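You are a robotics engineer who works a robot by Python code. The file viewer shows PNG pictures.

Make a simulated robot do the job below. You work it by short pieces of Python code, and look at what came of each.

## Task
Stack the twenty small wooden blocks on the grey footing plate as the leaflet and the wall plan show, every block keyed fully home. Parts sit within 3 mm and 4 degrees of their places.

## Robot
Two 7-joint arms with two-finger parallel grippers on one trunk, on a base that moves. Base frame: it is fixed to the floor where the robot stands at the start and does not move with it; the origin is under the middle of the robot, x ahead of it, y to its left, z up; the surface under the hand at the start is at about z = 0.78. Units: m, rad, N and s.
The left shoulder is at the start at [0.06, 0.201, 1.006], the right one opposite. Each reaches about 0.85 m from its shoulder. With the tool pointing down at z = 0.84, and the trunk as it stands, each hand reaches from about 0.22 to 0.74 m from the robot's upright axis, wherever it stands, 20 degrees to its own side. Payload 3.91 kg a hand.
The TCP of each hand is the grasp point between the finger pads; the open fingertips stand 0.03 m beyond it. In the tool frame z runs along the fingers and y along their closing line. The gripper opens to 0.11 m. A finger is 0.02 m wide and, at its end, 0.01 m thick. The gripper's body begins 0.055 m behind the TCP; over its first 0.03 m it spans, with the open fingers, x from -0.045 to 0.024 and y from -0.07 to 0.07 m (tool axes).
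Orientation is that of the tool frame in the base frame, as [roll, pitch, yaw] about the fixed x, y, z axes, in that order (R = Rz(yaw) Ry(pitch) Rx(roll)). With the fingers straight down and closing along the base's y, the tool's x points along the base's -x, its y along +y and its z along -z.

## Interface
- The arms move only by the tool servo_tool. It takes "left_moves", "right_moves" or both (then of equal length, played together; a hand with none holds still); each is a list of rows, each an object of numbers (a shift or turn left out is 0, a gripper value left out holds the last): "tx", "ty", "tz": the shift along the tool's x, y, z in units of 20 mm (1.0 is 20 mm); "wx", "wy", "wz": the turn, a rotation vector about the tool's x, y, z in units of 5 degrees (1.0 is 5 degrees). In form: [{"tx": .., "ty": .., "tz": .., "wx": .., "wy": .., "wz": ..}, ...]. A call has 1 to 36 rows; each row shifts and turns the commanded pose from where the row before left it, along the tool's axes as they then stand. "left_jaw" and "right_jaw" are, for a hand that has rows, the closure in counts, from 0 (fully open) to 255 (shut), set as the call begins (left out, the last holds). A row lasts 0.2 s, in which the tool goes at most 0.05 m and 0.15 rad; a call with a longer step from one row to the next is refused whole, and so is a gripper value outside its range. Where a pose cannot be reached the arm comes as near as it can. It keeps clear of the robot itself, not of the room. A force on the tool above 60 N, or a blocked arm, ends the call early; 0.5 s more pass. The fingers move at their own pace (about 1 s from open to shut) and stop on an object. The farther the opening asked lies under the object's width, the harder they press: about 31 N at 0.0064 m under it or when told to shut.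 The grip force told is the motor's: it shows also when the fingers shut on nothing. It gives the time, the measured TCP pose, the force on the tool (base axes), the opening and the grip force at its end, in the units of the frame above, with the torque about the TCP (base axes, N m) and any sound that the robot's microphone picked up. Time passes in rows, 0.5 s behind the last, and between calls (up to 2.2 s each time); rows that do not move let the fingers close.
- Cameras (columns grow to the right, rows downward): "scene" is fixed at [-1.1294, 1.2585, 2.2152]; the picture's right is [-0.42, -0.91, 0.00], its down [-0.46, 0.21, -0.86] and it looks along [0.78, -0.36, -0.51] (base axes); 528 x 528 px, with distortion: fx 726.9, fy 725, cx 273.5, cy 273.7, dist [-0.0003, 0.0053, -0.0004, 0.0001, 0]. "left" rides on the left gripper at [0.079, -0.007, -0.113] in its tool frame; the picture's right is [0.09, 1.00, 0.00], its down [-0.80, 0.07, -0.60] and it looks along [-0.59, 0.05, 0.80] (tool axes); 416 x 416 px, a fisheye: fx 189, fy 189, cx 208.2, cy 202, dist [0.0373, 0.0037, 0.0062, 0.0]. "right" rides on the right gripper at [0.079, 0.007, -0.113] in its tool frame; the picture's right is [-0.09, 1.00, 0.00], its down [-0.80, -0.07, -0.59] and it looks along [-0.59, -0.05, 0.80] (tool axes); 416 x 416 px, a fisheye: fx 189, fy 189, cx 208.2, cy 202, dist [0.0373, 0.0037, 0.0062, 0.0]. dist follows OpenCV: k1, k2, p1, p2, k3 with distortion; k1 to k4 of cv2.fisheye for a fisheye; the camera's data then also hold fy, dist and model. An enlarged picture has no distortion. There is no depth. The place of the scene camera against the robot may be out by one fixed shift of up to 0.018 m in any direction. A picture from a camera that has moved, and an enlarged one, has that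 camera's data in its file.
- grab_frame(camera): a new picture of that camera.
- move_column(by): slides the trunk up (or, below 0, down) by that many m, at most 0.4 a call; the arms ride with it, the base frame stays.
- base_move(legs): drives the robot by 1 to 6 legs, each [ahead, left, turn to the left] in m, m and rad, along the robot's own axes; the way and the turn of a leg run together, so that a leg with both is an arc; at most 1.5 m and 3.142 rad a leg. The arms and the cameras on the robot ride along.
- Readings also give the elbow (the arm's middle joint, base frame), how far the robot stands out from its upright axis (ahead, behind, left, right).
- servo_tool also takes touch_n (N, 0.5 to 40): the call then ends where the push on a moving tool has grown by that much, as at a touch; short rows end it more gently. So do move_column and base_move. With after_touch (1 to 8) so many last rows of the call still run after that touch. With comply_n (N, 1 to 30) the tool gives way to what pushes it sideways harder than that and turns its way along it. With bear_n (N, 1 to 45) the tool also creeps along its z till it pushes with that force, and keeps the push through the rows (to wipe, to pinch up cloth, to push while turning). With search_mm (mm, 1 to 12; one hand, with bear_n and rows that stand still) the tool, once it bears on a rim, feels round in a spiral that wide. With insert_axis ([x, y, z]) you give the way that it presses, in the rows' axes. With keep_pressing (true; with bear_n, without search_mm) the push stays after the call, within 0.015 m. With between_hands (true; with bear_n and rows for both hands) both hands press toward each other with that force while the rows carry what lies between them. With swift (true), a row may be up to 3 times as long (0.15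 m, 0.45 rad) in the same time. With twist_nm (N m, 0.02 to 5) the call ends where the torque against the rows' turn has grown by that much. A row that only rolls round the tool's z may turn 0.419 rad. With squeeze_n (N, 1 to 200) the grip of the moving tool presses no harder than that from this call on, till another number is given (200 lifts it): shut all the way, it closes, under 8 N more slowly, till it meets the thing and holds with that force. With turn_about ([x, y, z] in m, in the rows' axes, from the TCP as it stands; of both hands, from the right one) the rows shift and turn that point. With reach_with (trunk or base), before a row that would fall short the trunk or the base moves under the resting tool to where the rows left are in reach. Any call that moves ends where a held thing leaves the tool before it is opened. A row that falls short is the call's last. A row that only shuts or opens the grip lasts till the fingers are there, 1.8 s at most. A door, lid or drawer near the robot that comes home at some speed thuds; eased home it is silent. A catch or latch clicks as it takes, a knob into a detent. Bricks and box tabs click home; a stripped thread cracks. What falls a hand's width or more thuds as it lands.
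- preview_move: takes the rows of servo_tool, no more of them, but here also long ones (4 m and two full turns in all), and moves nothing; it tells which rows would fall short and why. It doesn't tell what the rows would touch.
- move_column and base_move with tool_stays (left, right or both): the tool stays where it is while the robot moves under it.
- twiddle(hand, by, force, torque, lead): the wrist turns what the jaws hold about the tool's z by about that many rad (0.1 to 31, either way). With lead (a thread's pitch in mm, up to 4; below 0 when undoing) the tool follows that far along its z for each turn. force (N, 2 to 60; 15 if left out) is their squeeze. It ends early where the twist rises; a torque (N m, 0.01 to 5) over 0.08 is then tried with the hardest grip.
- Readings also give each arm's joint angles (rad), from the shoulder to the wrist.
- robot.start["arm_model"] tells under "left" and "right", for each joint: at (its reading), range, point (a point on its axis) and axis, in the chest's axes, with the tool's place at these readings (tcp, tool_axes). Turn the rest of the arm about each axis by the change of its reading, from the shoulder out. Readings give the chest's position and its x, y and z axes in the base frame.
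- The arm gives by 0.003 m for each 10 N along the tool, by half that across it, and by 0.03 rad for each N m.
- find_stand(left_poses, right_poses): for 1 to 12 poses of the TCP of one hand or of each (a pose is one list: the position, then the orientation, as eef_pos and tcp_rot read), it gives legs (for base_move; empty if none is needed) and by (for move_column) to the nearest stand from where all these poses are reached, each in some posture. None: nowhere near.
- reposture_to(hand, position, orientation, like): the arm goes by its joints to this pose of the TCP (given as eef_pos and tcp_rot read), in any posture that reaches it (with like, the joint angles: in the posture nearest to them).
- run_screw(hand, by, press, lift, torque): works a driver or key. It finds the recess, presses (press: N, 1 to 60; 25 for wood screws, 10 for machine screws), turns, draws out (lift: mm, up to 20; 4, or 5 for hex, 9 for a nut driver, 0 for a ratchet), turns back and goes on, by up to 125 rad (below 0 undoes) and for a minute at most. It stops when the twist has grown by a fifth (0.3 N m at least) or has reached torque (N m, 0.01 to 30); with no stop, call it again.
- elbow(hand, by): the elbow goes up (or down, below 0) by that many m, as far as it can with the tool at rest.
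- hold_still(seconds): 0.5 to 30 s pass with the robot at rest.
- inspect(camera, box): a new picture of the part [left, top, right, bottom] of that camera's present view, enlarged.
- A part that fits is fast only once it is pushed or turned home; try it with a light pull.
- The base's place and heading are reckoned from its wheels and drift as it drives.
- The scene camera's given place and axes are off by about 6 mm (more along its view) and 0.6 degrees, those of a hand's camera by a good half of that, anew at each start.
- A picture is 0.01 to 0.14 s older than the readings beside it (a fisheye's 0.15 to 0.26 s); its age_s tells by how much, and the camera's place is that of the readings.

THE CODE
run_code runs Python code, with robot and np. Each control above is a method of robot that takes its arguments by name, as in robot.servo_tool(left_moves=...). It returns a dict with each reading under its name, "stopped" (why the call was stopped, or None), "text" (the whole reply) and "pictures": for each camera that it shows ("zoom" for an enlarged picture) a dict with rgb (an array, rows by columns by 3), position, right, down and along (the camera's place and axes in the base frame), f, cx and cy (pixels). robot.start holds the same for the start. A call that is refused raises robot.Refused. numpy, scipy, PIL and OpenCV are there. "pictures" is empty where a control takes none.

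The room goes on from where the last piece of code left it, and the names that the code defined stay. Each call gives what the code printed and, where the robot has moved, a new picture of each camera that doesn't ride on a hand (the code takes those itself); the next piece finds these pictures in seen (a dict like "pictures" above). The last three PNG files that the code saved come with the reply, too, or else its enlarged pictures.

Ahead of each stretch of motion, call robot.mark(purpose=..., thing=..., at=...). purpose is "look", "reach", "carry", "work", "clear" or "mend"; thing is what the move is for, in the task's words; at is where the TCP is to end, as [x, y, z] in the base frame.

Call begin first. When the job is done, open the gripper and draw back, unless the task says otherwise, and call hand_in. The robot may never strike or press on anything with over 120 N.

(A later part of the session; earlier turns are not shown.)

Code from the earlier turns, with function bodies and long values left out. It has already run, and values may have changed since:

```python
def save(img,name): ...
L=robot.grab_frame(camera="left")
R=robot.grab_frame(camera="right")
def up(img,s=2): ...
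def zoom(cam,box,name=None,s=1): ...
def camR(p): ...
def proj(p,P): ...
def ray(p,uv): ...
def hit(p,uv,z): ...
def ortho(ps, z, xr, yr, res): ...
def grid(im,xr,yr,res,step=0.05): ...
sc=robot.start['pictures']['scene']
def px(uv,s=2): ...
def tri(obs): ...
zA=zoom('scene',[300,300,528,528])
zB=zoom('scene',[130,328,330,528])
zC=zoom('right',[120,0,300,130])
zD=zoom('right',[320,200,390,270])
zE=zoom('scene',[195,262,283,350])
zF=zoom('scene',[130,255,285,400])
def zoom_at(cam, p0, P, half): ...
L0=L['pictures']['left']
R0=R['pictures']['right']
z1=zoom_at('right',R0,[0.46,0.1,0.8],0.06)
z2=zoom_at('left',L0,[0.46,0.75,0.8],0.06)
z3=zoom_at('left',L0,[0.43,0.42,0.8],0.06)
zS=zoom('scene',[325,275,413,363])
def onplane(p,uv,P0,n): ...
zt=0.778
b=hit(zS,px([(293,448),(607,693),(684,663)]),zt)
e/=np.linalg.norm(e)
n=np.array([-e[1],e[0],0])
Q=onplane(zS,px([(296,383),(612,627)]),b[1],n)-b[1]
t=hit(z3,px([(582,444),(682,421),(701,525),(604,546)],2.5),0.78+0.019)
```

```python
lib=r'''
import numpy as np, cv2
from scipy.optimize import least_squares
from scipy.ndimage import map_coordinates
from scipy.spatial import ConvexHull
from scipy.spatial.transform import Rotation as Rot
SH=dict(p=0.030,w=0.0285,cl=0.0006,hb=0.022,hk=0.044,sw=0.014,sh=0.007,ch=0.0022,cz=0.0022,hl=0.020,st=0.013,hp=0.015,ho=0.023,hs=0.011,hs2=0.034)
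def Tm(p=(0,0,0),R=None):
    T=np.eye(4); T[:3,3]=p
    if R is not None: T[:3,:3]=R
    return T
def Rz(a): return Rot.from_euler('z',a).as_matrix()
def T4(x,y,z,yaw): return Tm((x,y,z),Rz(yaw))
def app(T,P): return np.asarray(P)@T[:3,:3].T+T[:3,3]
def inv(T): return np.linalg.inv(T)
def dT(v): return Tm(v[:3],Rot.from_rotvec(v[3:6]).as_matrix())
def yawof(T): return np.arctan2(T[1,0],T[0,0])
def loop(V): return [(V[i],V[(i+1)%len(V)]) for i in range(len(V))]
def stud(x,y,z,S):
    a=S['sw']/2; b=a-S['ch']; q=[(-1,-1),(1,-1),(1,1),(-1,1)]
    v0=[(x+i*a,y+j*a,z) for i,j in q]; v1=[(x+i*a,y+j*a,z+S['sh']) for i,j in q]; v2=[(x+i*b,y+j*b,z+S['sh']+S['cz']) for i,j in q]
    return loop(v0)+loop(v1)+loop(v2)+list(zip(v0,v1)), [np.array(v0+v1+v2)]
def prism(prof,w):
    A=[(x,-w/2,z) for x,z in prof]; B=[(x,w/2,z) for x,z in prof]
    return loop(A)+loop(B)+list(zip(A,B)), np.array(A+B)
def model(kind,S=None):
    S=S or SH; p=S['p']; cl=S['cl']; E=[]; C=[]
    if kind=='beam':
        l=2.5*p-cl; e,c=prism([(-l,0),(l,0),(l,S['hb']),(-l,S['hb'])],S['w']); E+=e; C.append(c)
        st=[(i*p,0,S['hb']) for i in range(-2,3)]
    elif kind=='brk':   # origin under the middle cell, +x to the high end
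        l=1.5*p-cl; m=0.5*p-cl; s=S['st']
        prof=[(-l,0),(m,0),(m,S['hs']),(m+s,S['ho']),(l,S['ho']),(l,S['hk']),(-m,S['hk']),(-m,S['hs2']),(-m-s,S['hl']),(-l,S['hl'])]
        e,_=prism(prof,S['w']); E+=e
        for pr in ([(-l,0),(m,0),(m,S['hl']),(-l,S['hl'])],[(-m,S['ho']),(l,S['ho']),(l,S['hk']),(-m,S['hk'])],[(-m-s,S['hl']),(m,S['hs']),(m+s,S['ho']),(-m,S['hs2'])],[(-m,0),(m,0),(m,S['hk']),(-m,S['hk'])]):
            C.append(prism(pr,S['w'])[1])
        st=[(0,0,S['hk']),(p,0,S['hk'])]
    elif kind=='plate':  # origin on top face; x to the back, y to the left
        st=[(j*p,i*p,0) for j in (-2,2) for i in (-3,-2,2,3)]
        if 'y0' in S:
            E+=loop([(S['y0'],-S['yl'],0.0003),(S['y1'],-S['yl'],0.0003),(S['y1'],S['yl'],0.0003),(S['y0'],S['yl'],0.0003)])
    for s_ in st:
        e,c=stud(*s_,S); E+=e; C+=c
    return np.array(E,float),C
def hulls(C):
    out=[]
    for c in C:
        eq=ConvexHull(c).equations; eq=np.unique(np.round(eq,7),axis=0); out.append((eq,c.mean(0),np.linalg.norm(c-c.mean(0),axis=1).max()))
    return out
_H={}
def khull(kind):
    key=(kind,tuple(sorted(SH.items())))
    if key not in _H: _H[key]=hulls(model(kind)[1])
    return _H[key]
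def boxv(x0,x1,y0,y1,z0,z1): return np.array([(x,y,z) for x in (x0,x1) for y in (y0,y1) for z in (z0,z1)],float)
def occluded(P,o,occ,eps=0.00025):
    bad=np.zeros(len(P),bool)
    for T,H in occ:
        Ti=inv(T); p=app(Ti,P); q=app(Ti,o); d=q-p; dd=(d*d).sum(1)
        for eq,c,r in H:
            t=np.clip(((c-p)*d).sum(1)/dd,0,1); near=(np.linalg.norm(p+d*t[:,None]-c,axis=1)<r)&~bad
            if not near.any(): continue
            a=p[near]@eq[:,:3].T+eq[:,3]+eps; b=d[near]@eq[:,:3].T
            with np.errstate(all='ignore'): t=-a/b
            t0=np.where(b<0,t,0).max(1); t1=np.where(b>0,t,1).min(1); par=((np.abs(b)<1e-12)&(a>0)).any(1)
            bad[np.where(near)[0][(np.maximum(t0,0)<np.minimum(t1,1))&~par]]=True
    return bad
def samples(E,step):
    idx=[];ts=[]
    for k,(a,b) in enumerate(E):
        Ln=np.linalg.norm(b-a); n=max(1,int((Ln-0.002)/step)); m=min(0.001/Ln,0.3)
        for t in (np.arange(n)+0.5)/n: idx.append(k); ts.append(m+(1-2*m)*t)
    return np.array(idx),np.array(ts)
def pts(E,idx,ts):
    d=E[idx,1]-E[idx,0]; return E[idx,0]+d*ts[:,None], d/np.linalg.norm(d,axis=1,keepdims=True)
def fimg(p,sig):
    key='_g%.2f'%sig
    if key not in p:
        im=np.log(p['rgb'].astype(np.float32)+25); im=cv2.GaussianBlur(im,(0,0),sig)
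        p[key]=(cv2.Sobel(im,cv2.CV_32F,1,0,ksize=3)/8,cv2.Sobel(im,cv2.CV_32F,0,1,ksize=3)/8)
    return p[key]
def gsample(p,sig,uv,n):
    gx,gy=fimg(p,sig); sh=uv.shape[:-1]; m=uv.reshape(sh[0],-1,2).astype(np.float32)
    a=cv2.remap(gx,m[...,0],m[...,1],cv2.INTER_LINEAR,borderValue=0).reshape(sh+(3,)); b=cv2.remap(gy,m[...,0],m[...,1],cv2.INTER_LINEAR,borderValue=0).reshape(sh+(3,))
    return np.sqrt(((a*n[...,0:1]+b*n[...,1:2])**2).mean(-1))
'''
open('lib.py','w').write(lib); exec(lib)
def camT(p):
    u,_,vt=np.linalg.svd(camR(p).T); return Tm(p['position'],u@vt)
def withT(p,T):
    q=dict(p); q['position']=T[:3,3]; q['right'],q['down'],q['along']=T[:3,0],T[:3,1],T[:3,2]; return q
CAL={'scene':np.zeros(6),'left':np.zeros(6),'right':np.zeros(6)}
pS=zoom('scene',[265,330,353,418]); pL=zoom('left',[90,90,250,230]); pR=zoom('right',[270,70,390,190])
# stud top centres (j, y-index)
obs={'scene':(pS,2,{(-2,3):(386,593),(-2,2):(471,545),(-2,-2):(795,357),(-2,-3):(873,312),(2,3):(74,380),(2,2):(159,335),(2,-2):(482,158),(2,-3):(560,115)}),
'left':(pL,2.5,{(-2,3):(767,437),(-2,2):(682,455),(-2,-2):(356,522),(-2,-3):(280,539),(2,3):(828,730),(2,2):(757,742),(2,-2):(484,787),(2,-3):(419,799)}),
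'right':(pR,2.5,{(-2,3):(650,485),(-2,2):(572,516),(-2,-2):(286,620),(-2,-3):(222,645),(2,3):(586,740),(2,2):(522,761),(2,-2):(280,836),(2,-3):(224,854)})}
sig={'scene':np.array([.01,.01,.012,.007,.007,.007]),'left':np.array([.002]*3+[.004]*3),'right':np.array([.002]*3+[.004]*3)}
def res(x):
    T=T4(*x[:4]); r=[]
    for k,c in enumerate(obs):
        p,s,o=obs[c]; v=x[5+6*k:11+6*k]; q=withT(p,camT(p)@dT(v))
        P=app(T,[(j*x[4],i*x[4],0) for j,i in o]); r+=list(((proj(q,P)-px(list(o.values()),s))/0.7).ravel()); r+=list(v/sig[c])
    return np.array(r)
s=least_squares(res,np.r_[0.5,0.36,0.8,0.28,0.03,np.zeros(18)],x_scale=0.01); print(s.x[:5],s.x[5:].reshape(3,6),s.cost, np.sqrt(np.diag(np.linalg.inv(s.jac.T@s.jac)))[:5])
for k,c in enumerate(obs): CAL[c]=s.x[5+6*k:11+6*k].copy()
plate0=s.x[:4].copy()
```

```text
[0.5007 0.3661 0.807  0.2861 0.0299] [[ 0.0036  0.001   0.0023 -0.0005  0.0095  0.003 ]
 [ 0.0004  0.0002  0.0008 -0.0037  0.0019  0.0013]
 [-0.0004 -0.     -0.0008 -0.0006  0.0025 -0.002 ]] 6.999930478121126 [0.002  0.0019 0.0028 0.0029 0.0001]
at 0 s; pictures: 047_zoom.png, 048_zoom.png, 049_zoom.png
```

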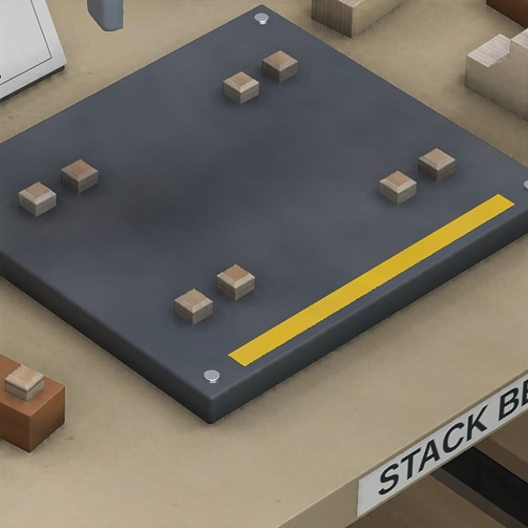

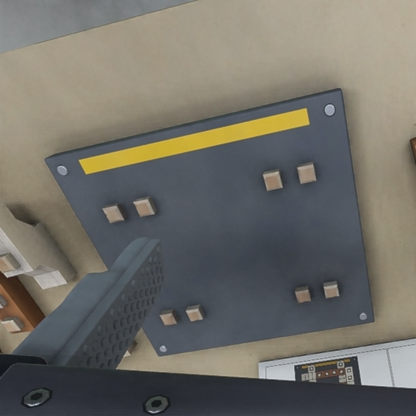

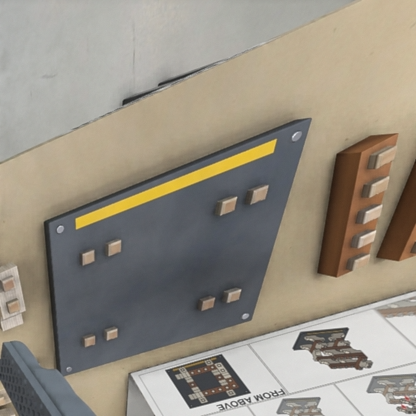

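```python
lib2=r'''
def visible(p,T,kind,occ,step=0.0015,S=None):
    E,_=model(kind,S); idx,ts=samples(E,step); P,D=pts(E,idx,ts); Pw=app(T,P); o=np.asarray(p['position'])
    uv=proj(p,Pw); h,w=p['rgb'].shape[:2]; ok=(uv[:,0]>6)&(uv[:,0]<w-7)&(uv[:,1]>6)&(uv[:,1]<h-7)
    if not ok.any(): return idx[ok],ts[ok]
    ok[ok]=~occluded(Pw[ok],o,[(T,khull(kind))]+list(occ))
    return idx[ok],ts[ok]
def uvn(p,T,P,D):
    a=proj(p,app(T,P)); b=proj(p,app(T,P+D*1e-4)); t=b-a; t/=np.linalg.norm(t,axis=1,keepdims=True)+1e-12
    return a,np.stack([-t[:,1],t[:,0]],1)
def score(p,T,P,D,sig,cap=0.06):
    a,n=uvn(p,T,P,D); g=gsample(p,sig,a[:,None],n[:,None])[:,0]*sig
    return np.sqrt(np.minimum(g,cap)).sum()
def match(p,T,P,D,Rr,sig=0.9,thr=0.006):
    a,n=uvn(p,T,P,D); s=np.arange(-Rr,Rr+0.01,0.25)
    g=gsample(p,sig,a[:,None]+n[:,None]*s[None,:,None],n[:,None])
    pk=np.zeros_like(g,bool); pk[:,1:-1]=(g[:,1:-1]>=g[:,:-2])&(g[:,1:-1]>g[:,2:])
    sc=np.where(pk,g*np.exp(-0.5*(s/(0.7*Rr))**2),0); k=sc.argmax(1); gi=g[np.arange(len(g)),k]
    ok=(sc.max(1)>0)&(gi>thr)
    # sub-pixel centroid
    r=np.arange(len(g)); km=np.clip(k-3,0,len(s)-1); kp=np.clip(k+3,0,len(s)-1); den=g[r,km]-2*gi+g[r,kp]
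    off=np.where((den<-1e-6)&(k>=3)&(k<len(s)-3),0.5*(g[r,km]-g[r,kp])/np.minimum(den,-1e-6)*0.75,0)
    return ok,a+n*(s[k]+np.clip(off,-.5,.5))[:,None],n,np.sqrt(np.minimum(gi/0.04,1))
def mmpx(p,T): 
    c=(T[:3,3]-p['position'])@np.asarray(p['along']); return c/p['f']
def fit(views,T0,kind,dof=(0,1,5),rng=0.004,arng=0.06,prior=None,verbose=False):
    # views: list of (picture, occluders); dof in the part's own axes
    E,_=model(kind); T=T0.copy(); dof=list(dof)
    def vis(T,step):
        out=[]
        for p,occ in views:
            idx,ts=visible(p,T,kind,occ,step)
            if len(idx)>4: out.append((p,)+pts(E,idx,ts))
        return out
    if rng>0:
        V=vis(T,0.003)
        if not V: return T,dict(n=0,rms=9,frac=0,sd=np.ones(len(dof)))
        for r_,a_,st in ((rng,arng,max(rng/5,0.0007)),(max(rng/5,0.0007)*1.2,arng/2.5,max(rng/15,0.0003))):
            best=(-1,None); g=np.arange(-r_,r_+1e-9,st); g-=g.mean()
            for da in (np.linspace(-a_,a_,5) if a_>0 else [0]):
                for dx in (g if 0 in dof else [0]):
                    for dy in (g if 1 in dof else [0]):
                        Tt=T@T4(dx,dy,0,da); s=sum(score(p,Tt,P,D,float(np.clip(round(0.6*st/mmpx(p,T),1),1,6))) for p,P,D in V)
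                        if s>best[0]: best=(s,Tt)
            T=best[1]
    for it,mm in enumerate((0.001,0.0007,0.0005,0.0005)):
        V=vis(T,0.0012); M=[]; tot=0
        for p,P,D in V:
            ok,q,n,w=match(p,T,P,D,float(np.clip(mm/mmpx(p,T),2,10))); M.append((p,P[ok],q[ok],n[ok],w[ok])); tot+=len(P)
        if sum(len(m[1]) for m in M)<8: return T,dict(n=0,rms=9,frac=0,sd=np.ones(len(dof)))
        def f(x):
            v=np.zeros(6); v[dof]=x; Tt=T@dT(v)
            r=[((proj(p,app(Tt,P))-q)*n).sum(1)*w for p,P,q,n,w in M]
            if prior is not None:
                d=inv(T0)@Tt; d=np.r_[d[:3,3],Rot.from_matrix(d[:3,:3]).as_rotvec()]; r.append(np.repeat(d[dof]/np.asarray(prior)/3,9))
            return np.concatenate(r)
        s=least_squares(f,np.zeros(len(dof)),loss='cauchy',f_scale=0.7,x_scale=0.001)
        v=np.zeros(6); v[dof]=s.x; T=T@dT(v)
    r=s.fun; 
    return T,dict(n=len(r),rms=round(float(np.median(np.abs(r))),2),frac=round(float((np.abs(r)<0.8).sum()/max(tot,1)),2),sd=np.sqrt(np.diag(np.linalg.pinv(s.jac.T@s.jac)))*2)
def draw(p,items,s=2,occ=()):
    im=cv2.resize(p['rgb'],None,fx=s,fy=s,interpolation=cv2.INTER_CUBIC)
    for k,(kind,T) in enumerate(items):
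        E,_=model(kind); idx,ts=visible(p,T,kind,list(occ)+[(T2,khull(k2)) for j,(k2,T2) in enumerate(items) if j!=k],0.0012)
        if len(idx):
            for u in (proj(p,app(T,pts(E,idx,ts)[0]))+0.5)*s-0.5: cv2.circle(im,(int(round(u[0]*16)),int(round(u[1]*16))),12,(0,255,0) if kind!='brk' else (255,0,0),-1,cv2.LINE_AA,4)
    return im
'''
open('lib2.py','w').write(lib2); exec(lib2)
TW=T4(plate0[0],plate0[1],plate0[2]-0.009,plate0[3])   # plate frame in the base frame
ZT=-0.016
TWS=TW.copy()
def Wc(cam,p):  # picture with its camera given in the plate frame
    q=withT(p,inv(TWS if cam=='scene' else TW)@camT(p)@dT(CAL[cam])); q['cam']=cam; return q
# first guesses from the ortho map of the scene camera (z=0.78): studs' places in that map
scW=Wc('scene',sc)
def from_map(uv,h):
    P=np.array([[0.95-v*0.0007,0.8-u*0.0007,0.78] for u,v in uv]); return hit(scW,proj(sc,P),ZT+h)
def from_map2(uv,h):
    P=np.array([[1.2-v*0.001,1.0-u*0.001,0.78] for u,v in uv]); return hit(scW,proj(sc,P),ZT+h)
def mk(kind,a,b,k=0):
    d=b-a; yaw=np.arctan2(d[1],d[0]); e=np.array([np.cos(yaw),np.sin(yaw),0]); c=a+e*0.03*k
    return dict(kind=kind,T=T4(c[0],c[1],ZT,yaw))
B={}
hk=0.053;hb=0.031
B['k1']=mk('brk',*from_map([(76,602),(80,647)],hk))
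B['k2']=mk('brk',*from_map([(930,510),(944,552)],hk))
B['k3']=mk('brk',*from_map([(1035,620),(1077,602)],hk))
B['k5']=mk('brk',*from_map([(1177,307),(1188,350)],hk))
B['k6']=mk('brk',*from_map([(1083,58),(1105,98)],hk))
B['k7']=mk('brk',*from_map([(886,312),(927,295)],hk))
B['k10']=mk('brk',*from_map2([(175,318),(201,304)],hk))
B['b1']=mk('beam',*from_map([(246,762),(183,595)],hb),2)
B['b2']=mk('beam',*from_map([(361,733),(280,577)],hb),2)
B['b3']=mk('beam',*from_map([(1005,590),(960,420)],hb),2)
B['b4']=mk('beam',*from_map([(1075,462),(1055,287)],hb),2)
B['b5']=mk('beam',*from_map([(727,262),(634,110)],hb),2)
B['b6']=mk('beam',*from_map2([(733,173),(795,159)],hb),2)
zr=Wc('right',zoom('right',[175,80,300,205]))
B['k4']=mk('brk',*hit(zr,px([(175,472),(219,407)]),ZT+hk))
def zat(cam,p0,P,half): return Wc(cam,zoom_at(cam,p0,P,half))
L0W=Wc('left',L0); R0W=Wc('right',R0)
V0={}
for n,b in B.items():
    c=b['T'][:3,3]+[0,0,0.02]; h=0.065 if b['kind']=='brk' else 0.09
    V0[n]=[zat('scene',scW,c,0.1)] if n!='k4' else []
    if n in ('k2','k3','k4','k5','b3','b4'): V0[n].append(zat('right',R0W,c,h))
    if n in ('k1','b1','k3'): V0[n].append(zat('left',L0W,c,h))
def others(n): return [(b['T'],khull(b['kind'])) for m,b in B.items() if m!=n and np.linalg.norm(b['T'][:3,3]-B[n]['T'][:3,3])<0.2]
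for n,b in B.items():
    b['T'],info=fit([(p,others(n)) for p in V0[n][:1]],b['T'],b['kind']); print(n,b['T'][:3,3],round(np.degrees(yawof(b['T'])),1),info)
items=[(b['kind'],b['T']) for b in B.values()]+[('plate',np.eye(4))]
save(draw(V0['b3'][0],items),'a.png'); save(draw(zr,items,2.5),'b.png'); save(draw(V0['k1'][1],items,2.5),'c.png')
```

```text
k1 [ 0.0637  0.3765 -0.016 ] 169.5 {'n': 454, 'rms': 0.58, 'frac': 0.5, 'sd': array([0.0002, 0.0002, 0.0051])}
k2 [-0.044  -0.1918 -0.016 ] -175.3 {'n': 470, 'rms': 0.64, 'frac': 0.51, 'sd': array([0.0002, 0.0002, 0.008 ])}
k3 [-0.1355 -0.2369 -0.016 ] -84.2 {'n': 477, 'rms': 0.58, 'frac': 0.52, 'sd': array([0.0002, 0.0001, 0.0054])}
k5 [ 0.039  -0.3916 -0.016 ] 178.2 {'n': 432, 'rms': 0.74, 'frac': 0.44, 'sd': array([0.0002, 0.0003, 0.0083])}
k6 [ 0.2161 -0.3789 -0.016 ] -167.3 {'n': 448, 'rms': 0.65, 'frac': 0.49, 'sd': array([0.0002, 0.0003, 0.0088])}
k7 [ 0.0912 -0.201  -0.016 ] -83.3 {'n': 477, 'rms': 0.5, 'frac': 0.58, 'sd': array([0.0002, 0.0002, 0.0051])}
k10 [ 0.4052  0.3524 -0.016 ] -76.5 {'n': 475, 'rms': 0.48, 'frac': 0.58, 'sd': array([0.0002, 0.0002, 0.005 ])}
b1 [ 0.0103  0.2849 -0.016 ] 4.0 {'n': 929, 'rms': 0.5, 'frac': 0.68, 'sd': array([0.0001, 0.0001, 0.0019])}
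b2 [ 0.0054  0.2109 -0.016 ] 11.0 {'n': 944, 'rms': 0.49, 'frac': 0.69, 'sd': array([0.0001, 0.0001, 0.0023])}
b3 [-0.0291 -0.254  -0.016 ] -1.6 {'n': 773, 'rms': 0.6, 'frac': 0.62, 'sd': array([0.0001, 0.0002, 0.0033])}
b4 [ 0.0404 -0.3341 -0.016 ] -10.3 {'n': 893, 'rms': 0.49, 'frac': 0.72, 'sd': array([0.0002, 0.0001, 0.0023])}
b5 [ 0.2395 -0.1187 -0.016 ] 14.9 {'n': 669, 'rms': 0.46, 'frac': 0.56, 'sd': array([0.0001, 0.0002, 0.0035])}
b6 [ 0.4104 -0.2907 -0.016 ] -96.1 {'n': 682, 'rms': 0.52, 'frac': 0.54, 'sd': array([0.0002, 0.0002, 0.0051])}
k4 [-0.1088 -0.3436 -0.016 ] 123.3 {'n': 524, 'rms': 0.6, 'frac': 0.61, 'sd': array([0.0001, 0.0001, 0.0038])}
at 0 s; pictures: a.png, b.png, c.png
```

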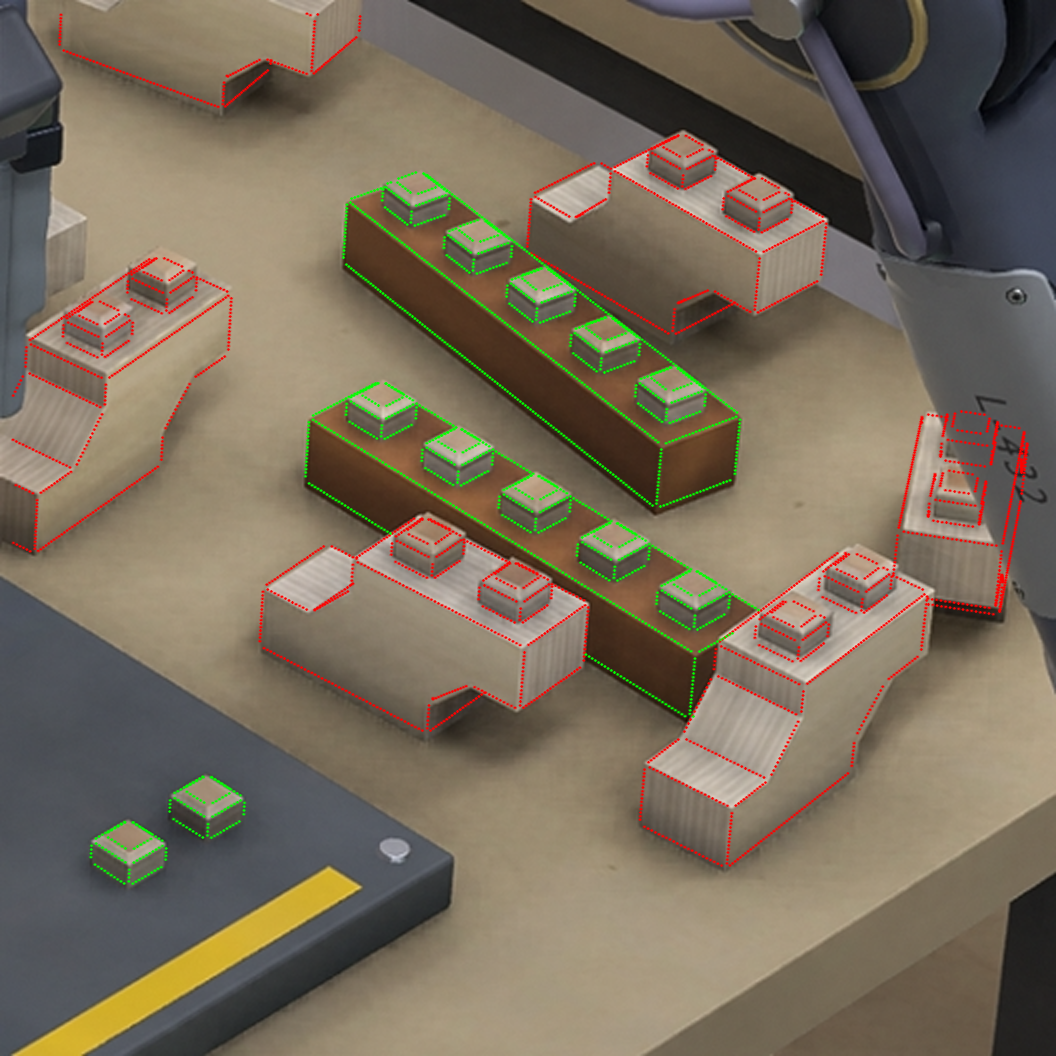

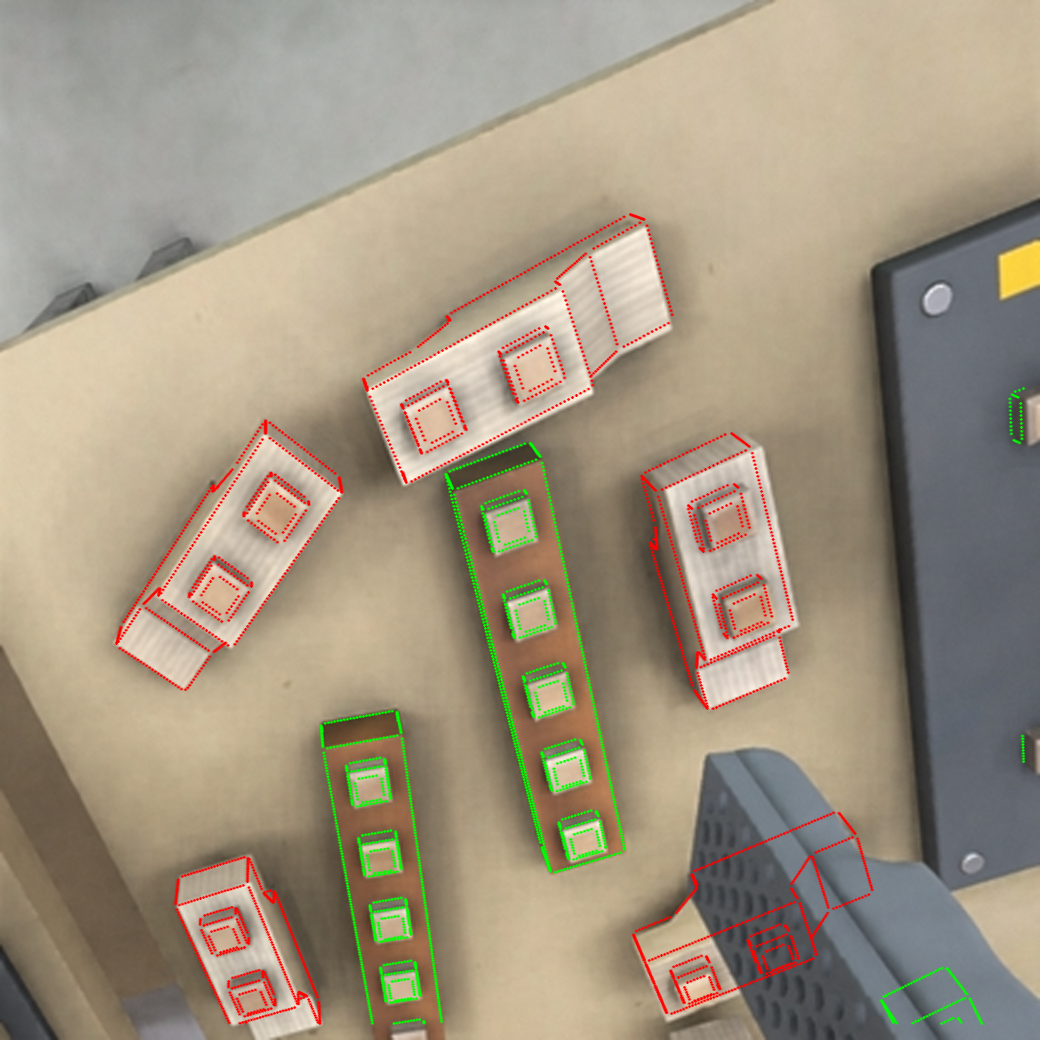

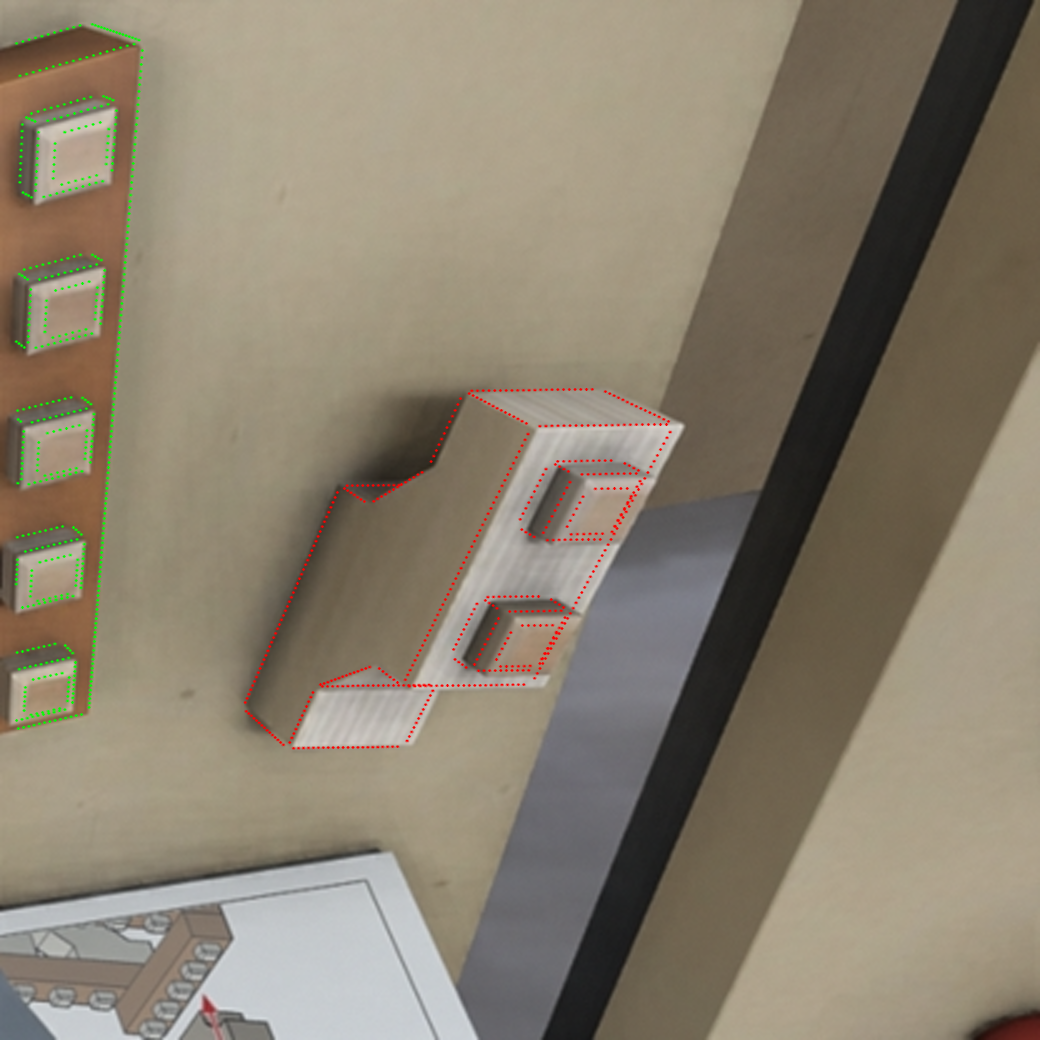

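```python
B['plate']=dict(kind='plate',T=np.eye(4))
SH.update(y0=-0.1035,y1=-0.0915,yl=0.1)
yy=hit(Wc('left',pL),px([(766,270),(774,310),(196,400),(216,435)],2.5),0.0003); print(yy)
SH.update(y0=float(yy[[0,2],0].mean()),y1=float(yy[[1,3],0].mean()),yl=float(np.abs(yy[:,1]).mean()))
V0['plate']=[Wc('scene',pS),Wc('left',pL),Wc('right',pR)]
for P in ([-0.06,0.075,0],[0.06,0.075,0],[-0.06,-0.075,0],[0.06,-0.075,0]):
    V0['plate']+= [zat('left',L0W,P,0.06),zat('right',R0W,P,0.06)]
keys=['w','cl','hb','hk','sw','sh','ch','cz','hl','st','ho','hs','hs2','y0','y1','yl']
names=[n for n in B if n not in('plate','b5','b6','k10')]
cams=['scene','left','right']; acc={c:np.eye(4) for c in cams}
for it,mm in enumerate((0.002,0.0015,0.001,0.0008,0.0006)):
    M=[]
    for n in names+['plate']:
        b=B[n]; E,_=model(b['kind'])
        for p in V0[n]:
            idx,ts=visible(p,b['T'],b['kind'],others(n),0.002)
            if len(idx)<5: continue
            ok,q,nn,w=match(p,b['T'],*pts(E,idx,ts),float(np.clip(mm/mmpx(p,b['T']),2,10))); M.append((n,p,idx[ok],ts[ok],q[ok],nn[ok],w[ok]))
    def unpack(x):
        S=dict(SH); S.update({k:SH[k]+x[i] for i,k in enumerate(keys)}); o=len(keys)
        Ts={n:B[n]['T']@T4(x[o+3*i],x[o+3*i+1],x[-1],x[o+3*i+2]) for i,n in enumerate(names)}; Ts['plate']=np.eye(4); o+=3*len(names)
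        return S,Ts,{c:dT(x[o+6*i:o+6*i+6]) for i,c in enumerate(cams)}
    def f(x):
        S,Ts,D=unpack(x); Es={k:model(k,S)[0] for k in('beam','brk','plate')}
        r=[((proj(withT(p,camT(p)@D[p['cam']]),app(Ts[n],pts(Es[B[n]['kind']],idx,ts)[0]))-q)*nn).sum(1)*w for n,p,idx,ts,q,nn,w in M]
        return np.concatenate(r+[x*20])
    s=least_squares(f,np.zeros(len(keys)+3*len(names)+19),loss='cauchy',f_scale=0.7,x_scale=0.001,max_nfev=8)
    S,Ts,D=unpack(s.x); SH.update({k:float(v) for k,v in S.items()}); ZT+=s.x[-1]
    for n in names: B[n]['T']=Ts[n]
    for n in V0: V0[n]=[withT(p,camT(p)@D[p['cam']]) for p in V0[n]]
    print(np.median(np.abs(s.fun)),round(ZT,4),{k:round(SH[k]*1000,1) for k in keys})
for c,raw,p in zip(cams,(pS,pL,pR),V0['plate'][:3]):
    print(c,'plate in base by this camera:'); Tp=camT(raw)@inv(camT(p)); print(Tp[:3,3],Rot.from_matrix(Tp[:3,:3]).as_euler('xyz',degrees=True))
```

```text
[[-0.1077  0.0998  0.0003]
 [-0.0959  0.0999  0.0003]
 [-0.1075 -0.0991  0.0003]
 [-0.0956 -0.0986  0.0003]]
0.27268984421111 -0.0175 {'w': 29.2, 'cl': 0.4, 'hb': 23.4, 'hk': 47.0, 'sw': 14.0, 'sh': 7.9, 'ch': 2.0, 'cz': 2.4, 'hl': 21.4, 'st': 14.0, 'ho': 25.6, 'hs': 12.7, 'hs2': 35.7, 'y0': -108.1, 'y1': -95.9, 'yl': 100.1}
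0.22613102937498974 -0.0178 {'w': 29.3, 'cl': 0.4, 'hb': 23.5, 'hk': 47.5, 'sw': 14.0, 'sh': 7.9, 'ch': 2.0, 'cz': 2.5, 'hl': 21.5, 'st': 14.2, 'ho': 26.0, 'hs': 12.0, 'hs2': 35.6, 'y0': -108.2, 'y1': -96.0, 'yl': 100.1}
0.21413830615786308 -0.0178 {'w': 29.3, 'cl': 0.4, 'hb': 23.5, 'hk': 47.5, 'sw': 14.0, 'sh': 7.9, 'ch': 2.0, 'cz': 2.5, 'hl': 21.5, 'st': 14.2, 'ho': 26.1, 'hs': 11.9, 'hs2': 35.6, 'y0': -108.2, 'y1': -96.0, 'yl': 100.1}
0.2157409823368543 -0.0178 {'w': 29.3, 'cl': 0.4, 'hb': 23.5, 'hk': 47.5, 'sw': 14.0, 'sh': 7.9, 'ch': 2.0, 'cz': 2.5, 'hl': 21.5, 'st': 14.2, 'ho': 26.1, 'hs': 11.9, 'hs2': 35.6, 'y0': -108.2, 'y1': -96.0, 'yl': 100.1}
0.21600431004532733 -0.0178 {'w': 29.3, 'cl': 0.4, 'hb': 23.5, 'hk': 47.5, 'sw': 14.0, 'sh': 7.9, 'ch': 2.0, 'cz': 2.5, 'hl': 21.5, 'st': 14.2, 'ho': 26.1, 'hs': 11.9, 'hs2': 35.6, 'y0': -108.2, 'y1': -96.0, 'yl': 100.1}
scene plate in base by this camera:
[0.516  0.3861 0.7956] [ 0.0845 -0.2761 17.0248]
left plate in base by this camera:
[0.4997 0.3649 0.7965] [-0.0303  0.0823 16.4634]
right plate in base by this camera:
[0.503  0.3677 0.7953] [-0.2615  0.1173 16.0726]
at 0 s; pictures: 078_zoom.png, 079_zoom.png, 080_zoom.png
```

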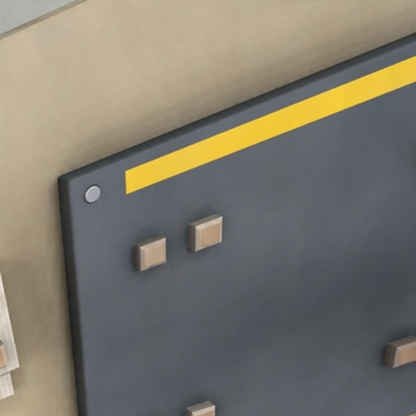

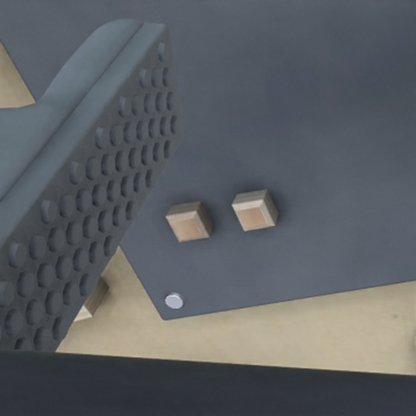

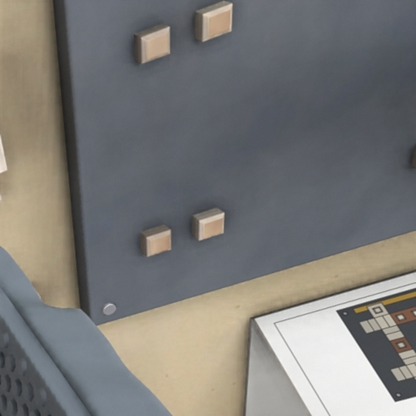

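```python
TW=T4(0.5013,0.3663,0.7965,np.radians(16.3)); TWS=TW.copy()
def vec(T): return np.r_[T[:3,3],Rot.from_matrix(T[:3,:3]).as_rotvec()]
for c,raw,p in zip(cams,(pS,pL,pR),V0['plate'][:3]): CAL[c]=vec(inv(camT(raw))@TW@camT(p)); print(c,CAL[c])
scW=Wc('scene',sc); L0W=Wc('left',L0); R0W=Wc('right',R0)
for n in ('b5','b6','k10'):
    B[n]['T'][2,3]=ZT; B[n]['T'],info=fit([(V0[n][0],others(n))],B[n]['T'],B[n]['kind'])
for n,b in B.items(): print(n,b['T'][:3,3],round(np.degrees(yawof(b['T'])),1))
wD,wE,wF,wA,wB,wC=Wc('right',zD),Wc('scene',zE),Wc('scene',zF),Wc('scene',zA),Wc('scene',zB),Wc('right',zC)
print('leaf top right',tri([(wD,px((527,737))),(wF,(396,24))]))
print('leaf frame top right',tri([(wD,px((506,637))),(wE,px((628,54)))]))
print('leaf foot R', hit(wD,px([(83,283),(243,248),(103,5)]),ZT+0.002), 'L',hit(wF,[(28,398),(146,493),(496,310)],ZT))
print('brk behind', hit(wD,px([(160,304),(137,312)]),ZT), hit(wD,px([(190,403),(255,390)]),ZT+0.058), 'wall', hit(wD,px([(300,357)]),ZT))
zG=Wc('scene',zoom('scene',[105,310,193,398])); zH=Wc('scene',zoom('scene',[260,260,348,348]))
print('wall',hit(zG,px([(150,510),(330,428)]),ZT),hit(zH,px([(0,325),(365,160)]),ZT),'right edge',hit(zH,px([(665,170),(900,285)]),ZT))
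print('table', hit(wB,px([(569,718),(1024,432)]),ZT), hit(wC,px([(250,737),(830,477)]),ZT))
for a,c in [((452,1038),(489,438)),((498,1002),(453,456)),((802,894),(252,466))]:
    X,e=tri([(wA,px(a)),(wC,px(c))]); print('base',app(TW,X),e)
print('base front',app(TW,hit(wC,px([(380,516),(380,500)]),-0.7965+0.1)))
print('leg foot',hit(wA,px([(443,930),(415,912),(468,912),(513,877)]),-0.7965))
for z in (0.22,0.25,0.28): print(z,'shelf',hit(wA,px([(343,628),(0,865)]),z-0.7965), 'bar',hit(wA,px([(437,707)]),z-0.7965))
print('chest', app(TW,hit(wA,px([(512,500),(770,780),(968,700),(940,322)]),0.83-0.7965)))
# wall plan, straightened
zp=zoom('scene',[115,105,290,270])
Hm=cv2.getPerspectiveTransform(np.float32([(52,202),(479,78),(479,301),(76,458)]),np.float32([(20,20),(1380,20),(1380,700),(20,700)]))
save(cv2.warpPerspective(zp['rgb'],Hm,(1400,720),flags=cv2.INTER_CUBIC),'a.png')
print('plan board',onplane(Wc('scene',zp),[(24,163),(493,34),(490,333),(62,497)],[0.445,0,0],np.array([1.,0,0])))
```

```text
scene [-0.0055 -0.0046 -0.0025 -0.0026  0.0131  0.0027]
left [ 0.0015  0.0011  0.001  -0.0013 -0.001   0.0028]
right [-0.0041 -0.0006  0.0003 -0.0003  0.0064 -0.0002]
k1 [ 0.0641  0.3784 -0.0178] 170.3
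k2 [-0.0445 -0.1924 -0.0178] -176.9
k3 [-0.1356 -0.2394 -0.0178] -85.8
k5 [ 0.0378 -0.3919 -0.0178] 177.9
k6 [ 0.2153 -0.3797 -0.0178] -168.8
k7 [ 0.093  -0.2034 -0.0178] -83.4
k10 [ 0.4082  0.3521 -0.0178] -76.5
b1 [ 0.0112  0.2853 -0.0178] 4.0
b2 [ 0.0063  0.2109 -0.0178] 11.1
b3 [-0.0289 -0.2557 -0.0178] -1.5
b4 [ 0.0403 -0.3355 -0.0178] -10.3
b5 [ 0.24   -0.1193 -0.0178] 15.0
b6 [ 0.4108 -0.291  -0.0178] -95.4
k4 [-0.1101 -0.3457 -0.0178] 123.1
plate [0. 0. 0.] 0.0
leaf top right (array([ 0.3082, -0.0202,  0.2456]), np.float64(0.0006350693245017357))
leaf frame top right (array([ 0.2918, -0.0106,  0.2205]), np.float64(2.253426184257318e-05))
leaf foot R [[ 0.3485 -0.0175 -0.0158]
 [ 0.3515  0.0624 -0.0158]
 [ 0.1583 -0.0173 -0.0158]] L [[ 0.3488  0.4016 -0.0178]
 [ 0.1629  0.3979 -0.0178]
 [ 0.1615 -0.0209 -0.0178]]
brk behind [[ 0.385   0.0253 -0.0178]
 [ 0.3873  0.0136 -0.0178]] [[0.3944 0.0064 0.0402]
 [0.3954 0.0375 0.0402]] wall [[ 0.4639  0.1065 -0.0178]]
wall [[ 0.4588  0.4111 -0.0178]
 [ 0.4585  0.3536 -0.0178]] [[ 0.4586 -0.2087 -0.0178]
 [ 0.4572 -0.3649 -0.0178]] right edge [[ 0.3878 -0.4337 -0.0178]
 [ 0.2872 -0.4391 -0.0178]]
table [[-0.19    0.4336 -0.0178]
 [-0.191   0.1035 -0.0178]] [[-0.1903 -0.4317 -0.0178]
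 [-0.1888 -0.0146 -0.0178]]
base [0.199  0.1556 0.2498] 0.00065420777686344
base [0.2117 0.1073 0.2508] 0.0001561242835123301
base [ 0.1986 -0.1625  0.2505] 0.0001718264764972186
base front [[ 0.2466 -0.0004  0.1   ]
 [ 0.2277  0.0017  0.1   ]]
leg foot [[-0.148  -0.3818 -0.7965]
 [-0.1193 -0.3792 -0.7965]
 [-0.1495 -0.4131 -0.7965]
 [-0.1502 -0.4728 -0.7965]]
0.22 shelf [[ 0.0071 -0.4056 -0.5765]
 [ 0.0097 -0.005  -0.5765]] bar [[-0.1065 -0.3933 -0.5765]]
0.25 shelf [[-0.0127 -0.3798 -0.5465]
 [-0.0102  0.0149 -0.5465]] bar [[-0.1246 -0.3676 -0.5465]]
0.28 shelf [[-0.0324 -0.3539 -0.5165]
 [-0.03    0.0347 -0.5165]] bar [[-0.1427 -0.342  -0.5165]]
chest [[ 0.1401  0.2147  0.83  ]
 [-0.1172  0.2197  0.83  ]
 [-0.116   0.0766  0.83  ]
 [ 0.1657 -0.1462  0.83  ]]
plan board [[ 0.445   0.3197  0.6545]
 [ 0.445  -0.2841  0.6516]
 [ 0.445  -0.2831  0.2843]
 [ 0.445   0.3171  0.2863]]
at 0 s; pictures: a.png
```

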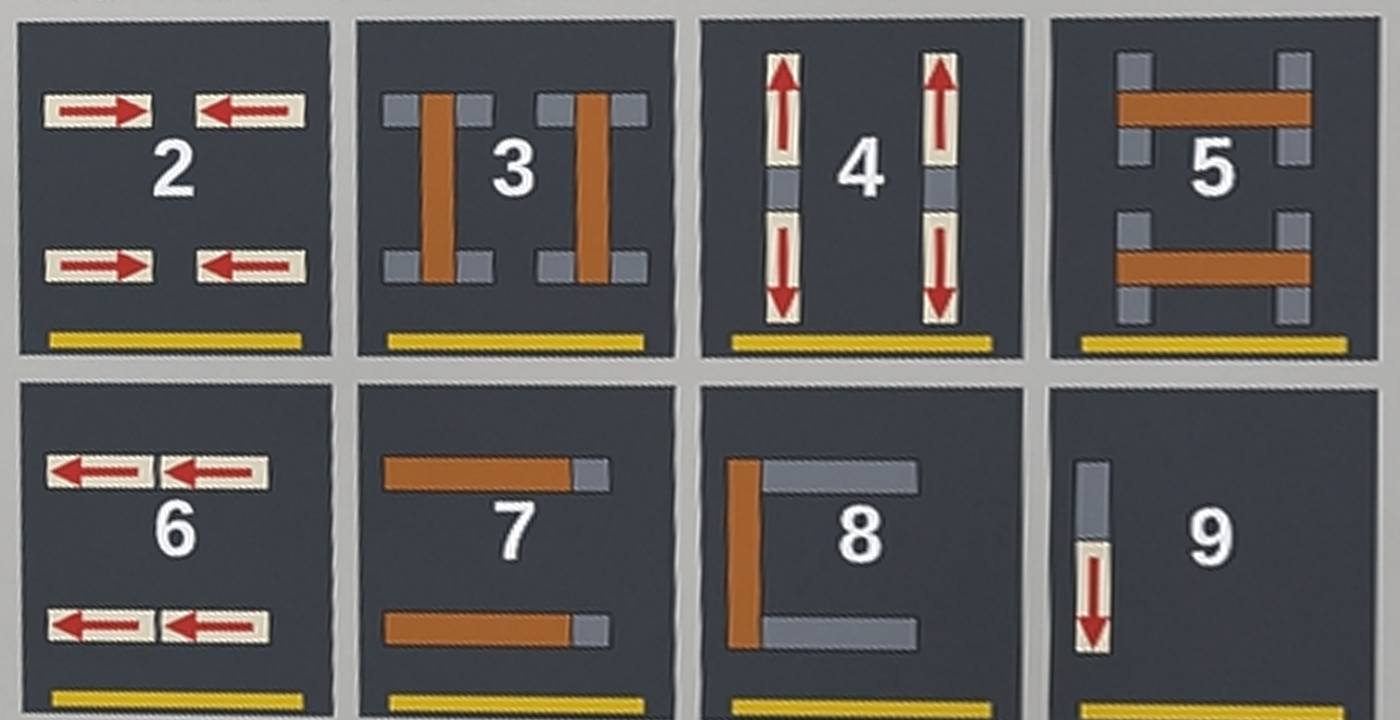

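```python
lib3=r'''
AM=robot.start['arm_model']
def chestT(r): 
    A=np.array(r['chest axes'],float).T; u,_,vt=np.linalg.svd(A); return Tm(r['chest position'],u@vt)
def tcpT(r,h): return Tm(r[h+'_eef_pos'],Rot.from_euler('xyz',r[h+'_tcp_rot']).as_matrix())
def rod(a,t):
    K=np.array([[0,-a[2],a[1]],[a[2],0,-a[0]],[-a[1],a[0],0]]); return np.eye(3)+np.sin(t)*K+(1-np.cos(t))*K@K
_AM={h:dict(at=np.array(AM[h]['at']),pt=np.array(AM[h]['point']),ax=np.array(AM[h]['axis'])/np.linalg.norm(AM[h]['axis'],axis=1,keepdims=True),rg=np.array(AM[h]['range'])) for h in AM}
for h in AM:
    u,_,vt=np.linalg.svd(np.array(AM[h]['tool_axes']).T); _AM[h]['T']=Tm(AM[h]['tcp'],u@vt)
def fk(h,q):
    m=_AM[h]; G=np.eye(4); P=[];A=[]
    for i in range(7):
        P.append(G[:3,:3]@m['pt'][i]+G[:3,3]); A.append(G[:3,:3]@m['ax'][i])
        R_=rod(m['ax'][i],q[i]-m['at'][i]); G=G@Tm(m['pt'][i]-R_@m['pt'][i],R_)
    return G@m['T'],np.array(P),np.array(A)
def jac(T,P,A): return np.r_[np.cross(A,T[:3,3]-P).T,A.T]
def perr(T,G): return np.r_[G[:3,3]-T[:3,3],Rot.from_matrix(G[:3,:3]@T[:3,:3].T).as_rotvec()]
def ik(h,G,q,n=60,qref=None):
    q=np.array(q,float); rg=_AM[h]['rg']; Wt=np.array([1,1,1,.3,.3,.3])
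    for _ in range(n):
        T,P,A=fk(h,q); e=perr(T,G)*Wt
        if np.abs(e).max()<1e-5 and qref is None: break
        J=jac(T,P,A)*Wt[:,None]; free=np.ones(7,bool)
        for k in range(3):
            Jf=J*free; Ji=Jf.T@np.linalg.inv(Jf@Jf.T+1e-4*np.eye(6)); dq=Ji@e
            if qref is not None: dq+=0.1*(np.diag(free*1.)-Ji@Jf)@(qref-q)
            hitl=((q+dq>rg[:,1]-0.03)&(dq>0)|(q+dq<rg[:,0]+0.03)&(dq<0))&free
            if not hitl.any(): break
            free&=~hitl
        dq*=min(1,0.3/(np.abs(dq).max()+1e-9)); q=np.clip(q+dq,rg[:,0]+0.02,rg[:,1]-0.02)
    T,P,A=fk(h,q); return q,np.linalg.norm(perr(T,G)*Wt)
'''
open('lib3.py','w').write(lib3); exec(lib3)
r0=robot.start
for h in('left','right'):
    T,P,A=fk(h,r0[h+'_joint angles']); print(vec(inv(chestT(r0)@T)@tcpT(r0,h)), np.linalg.norm(np.diff(P,axis=0),axis=1), np.linalg.norm(P[3]-P[1]),np.linalg.norm(P[5]-P[3]))
def wire(im,p,T,V,col,s):
    for i in range(8):
        for j in range(i):
            if bin(i^j).count('1')==1:
                a,b=((proj(p,app(T,V[[i,j]]))+0.5)*s-0.5); cv2.line(im,tuple(np.int32(a)),tuple(np.int32(b)),col,1,cv2.LINE_AA)
def ring(im,p,c,ax,r,col,s):
    a=np.cross(ax,[0.3,0.5,0.1]); a/=np.linalg.norm(a); b=np.cross(ax,a); t=np.linspace(0,2*np.pi,40)
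    u=(proj(p,c+r*(np.outer(np.cos(t),a)+np.outer(np.sin(t),b)))+0.5)*s-0.5; cv2.polylines(im,[np.int32(u)],False,col,1,cv2.LINE_AA)
z=Wc('scene',zoom('scene',[255,235,365,345])); im=up(z['rgb'],2.5)
Tl=inv(TW)@tcpT(r0,'left')
for V in (boxv(-0.045,0.024,-0.055,0.055,-0.1,-0.055),boxv(0.062,0.1,-0.025,0.011,-0.135,-0.1),boxv(-0.01,0.01,0.055,0.065,-0.04,0.03),boxv(-0.01,0.01,-0.065,-0.055,-0.04,0.03)): wire(im,z,Tl,V,(0,255,0),2.5)
for zz in(-0.11,-0.135,-0.17): ring(im,z,app(Tl,[0,0,zz]),Tl[:3,2],0.04,(255,255,0),2.5)
T,P,A=fk('left',r0['left_joint angles']); C=inv(TW)@chestT(r0); P=app(C,P); A=A@C[:3,:3].T
for d in(-0.04,0.04): ring(im,z,P[5]+A[5]*d,A[5],0.035,(255,0,0),2.5)
for d in(0.05,0.1,0.15): ring(im,z,P[5]+A[4]*d,A[4],0.04,(0,255,255),2.5)
save(im,'a.png')
zoom('scene',[275,225,455,405],'b.png',2); zoom('scene',[385,170,495,280],'c.png',2)
```

```text
[-0.0012  0.0013  0.0023  0.0009  0.0021  0.    ] [0.1609 0.1014 0.2367 0.0998 0.2122 0.07  ] 0.33804082595028784 0.31206258987749524
[-0.0018  0.0014  0.001  -0.0003  0.0009 -0.0003] [0.1609 0.1014 0.2366 0.0998 0.2122 0.07  ] 0.3380328534334259 0.31196187266866027
at 0 s; pictures: a.png, b.png, c.png
```

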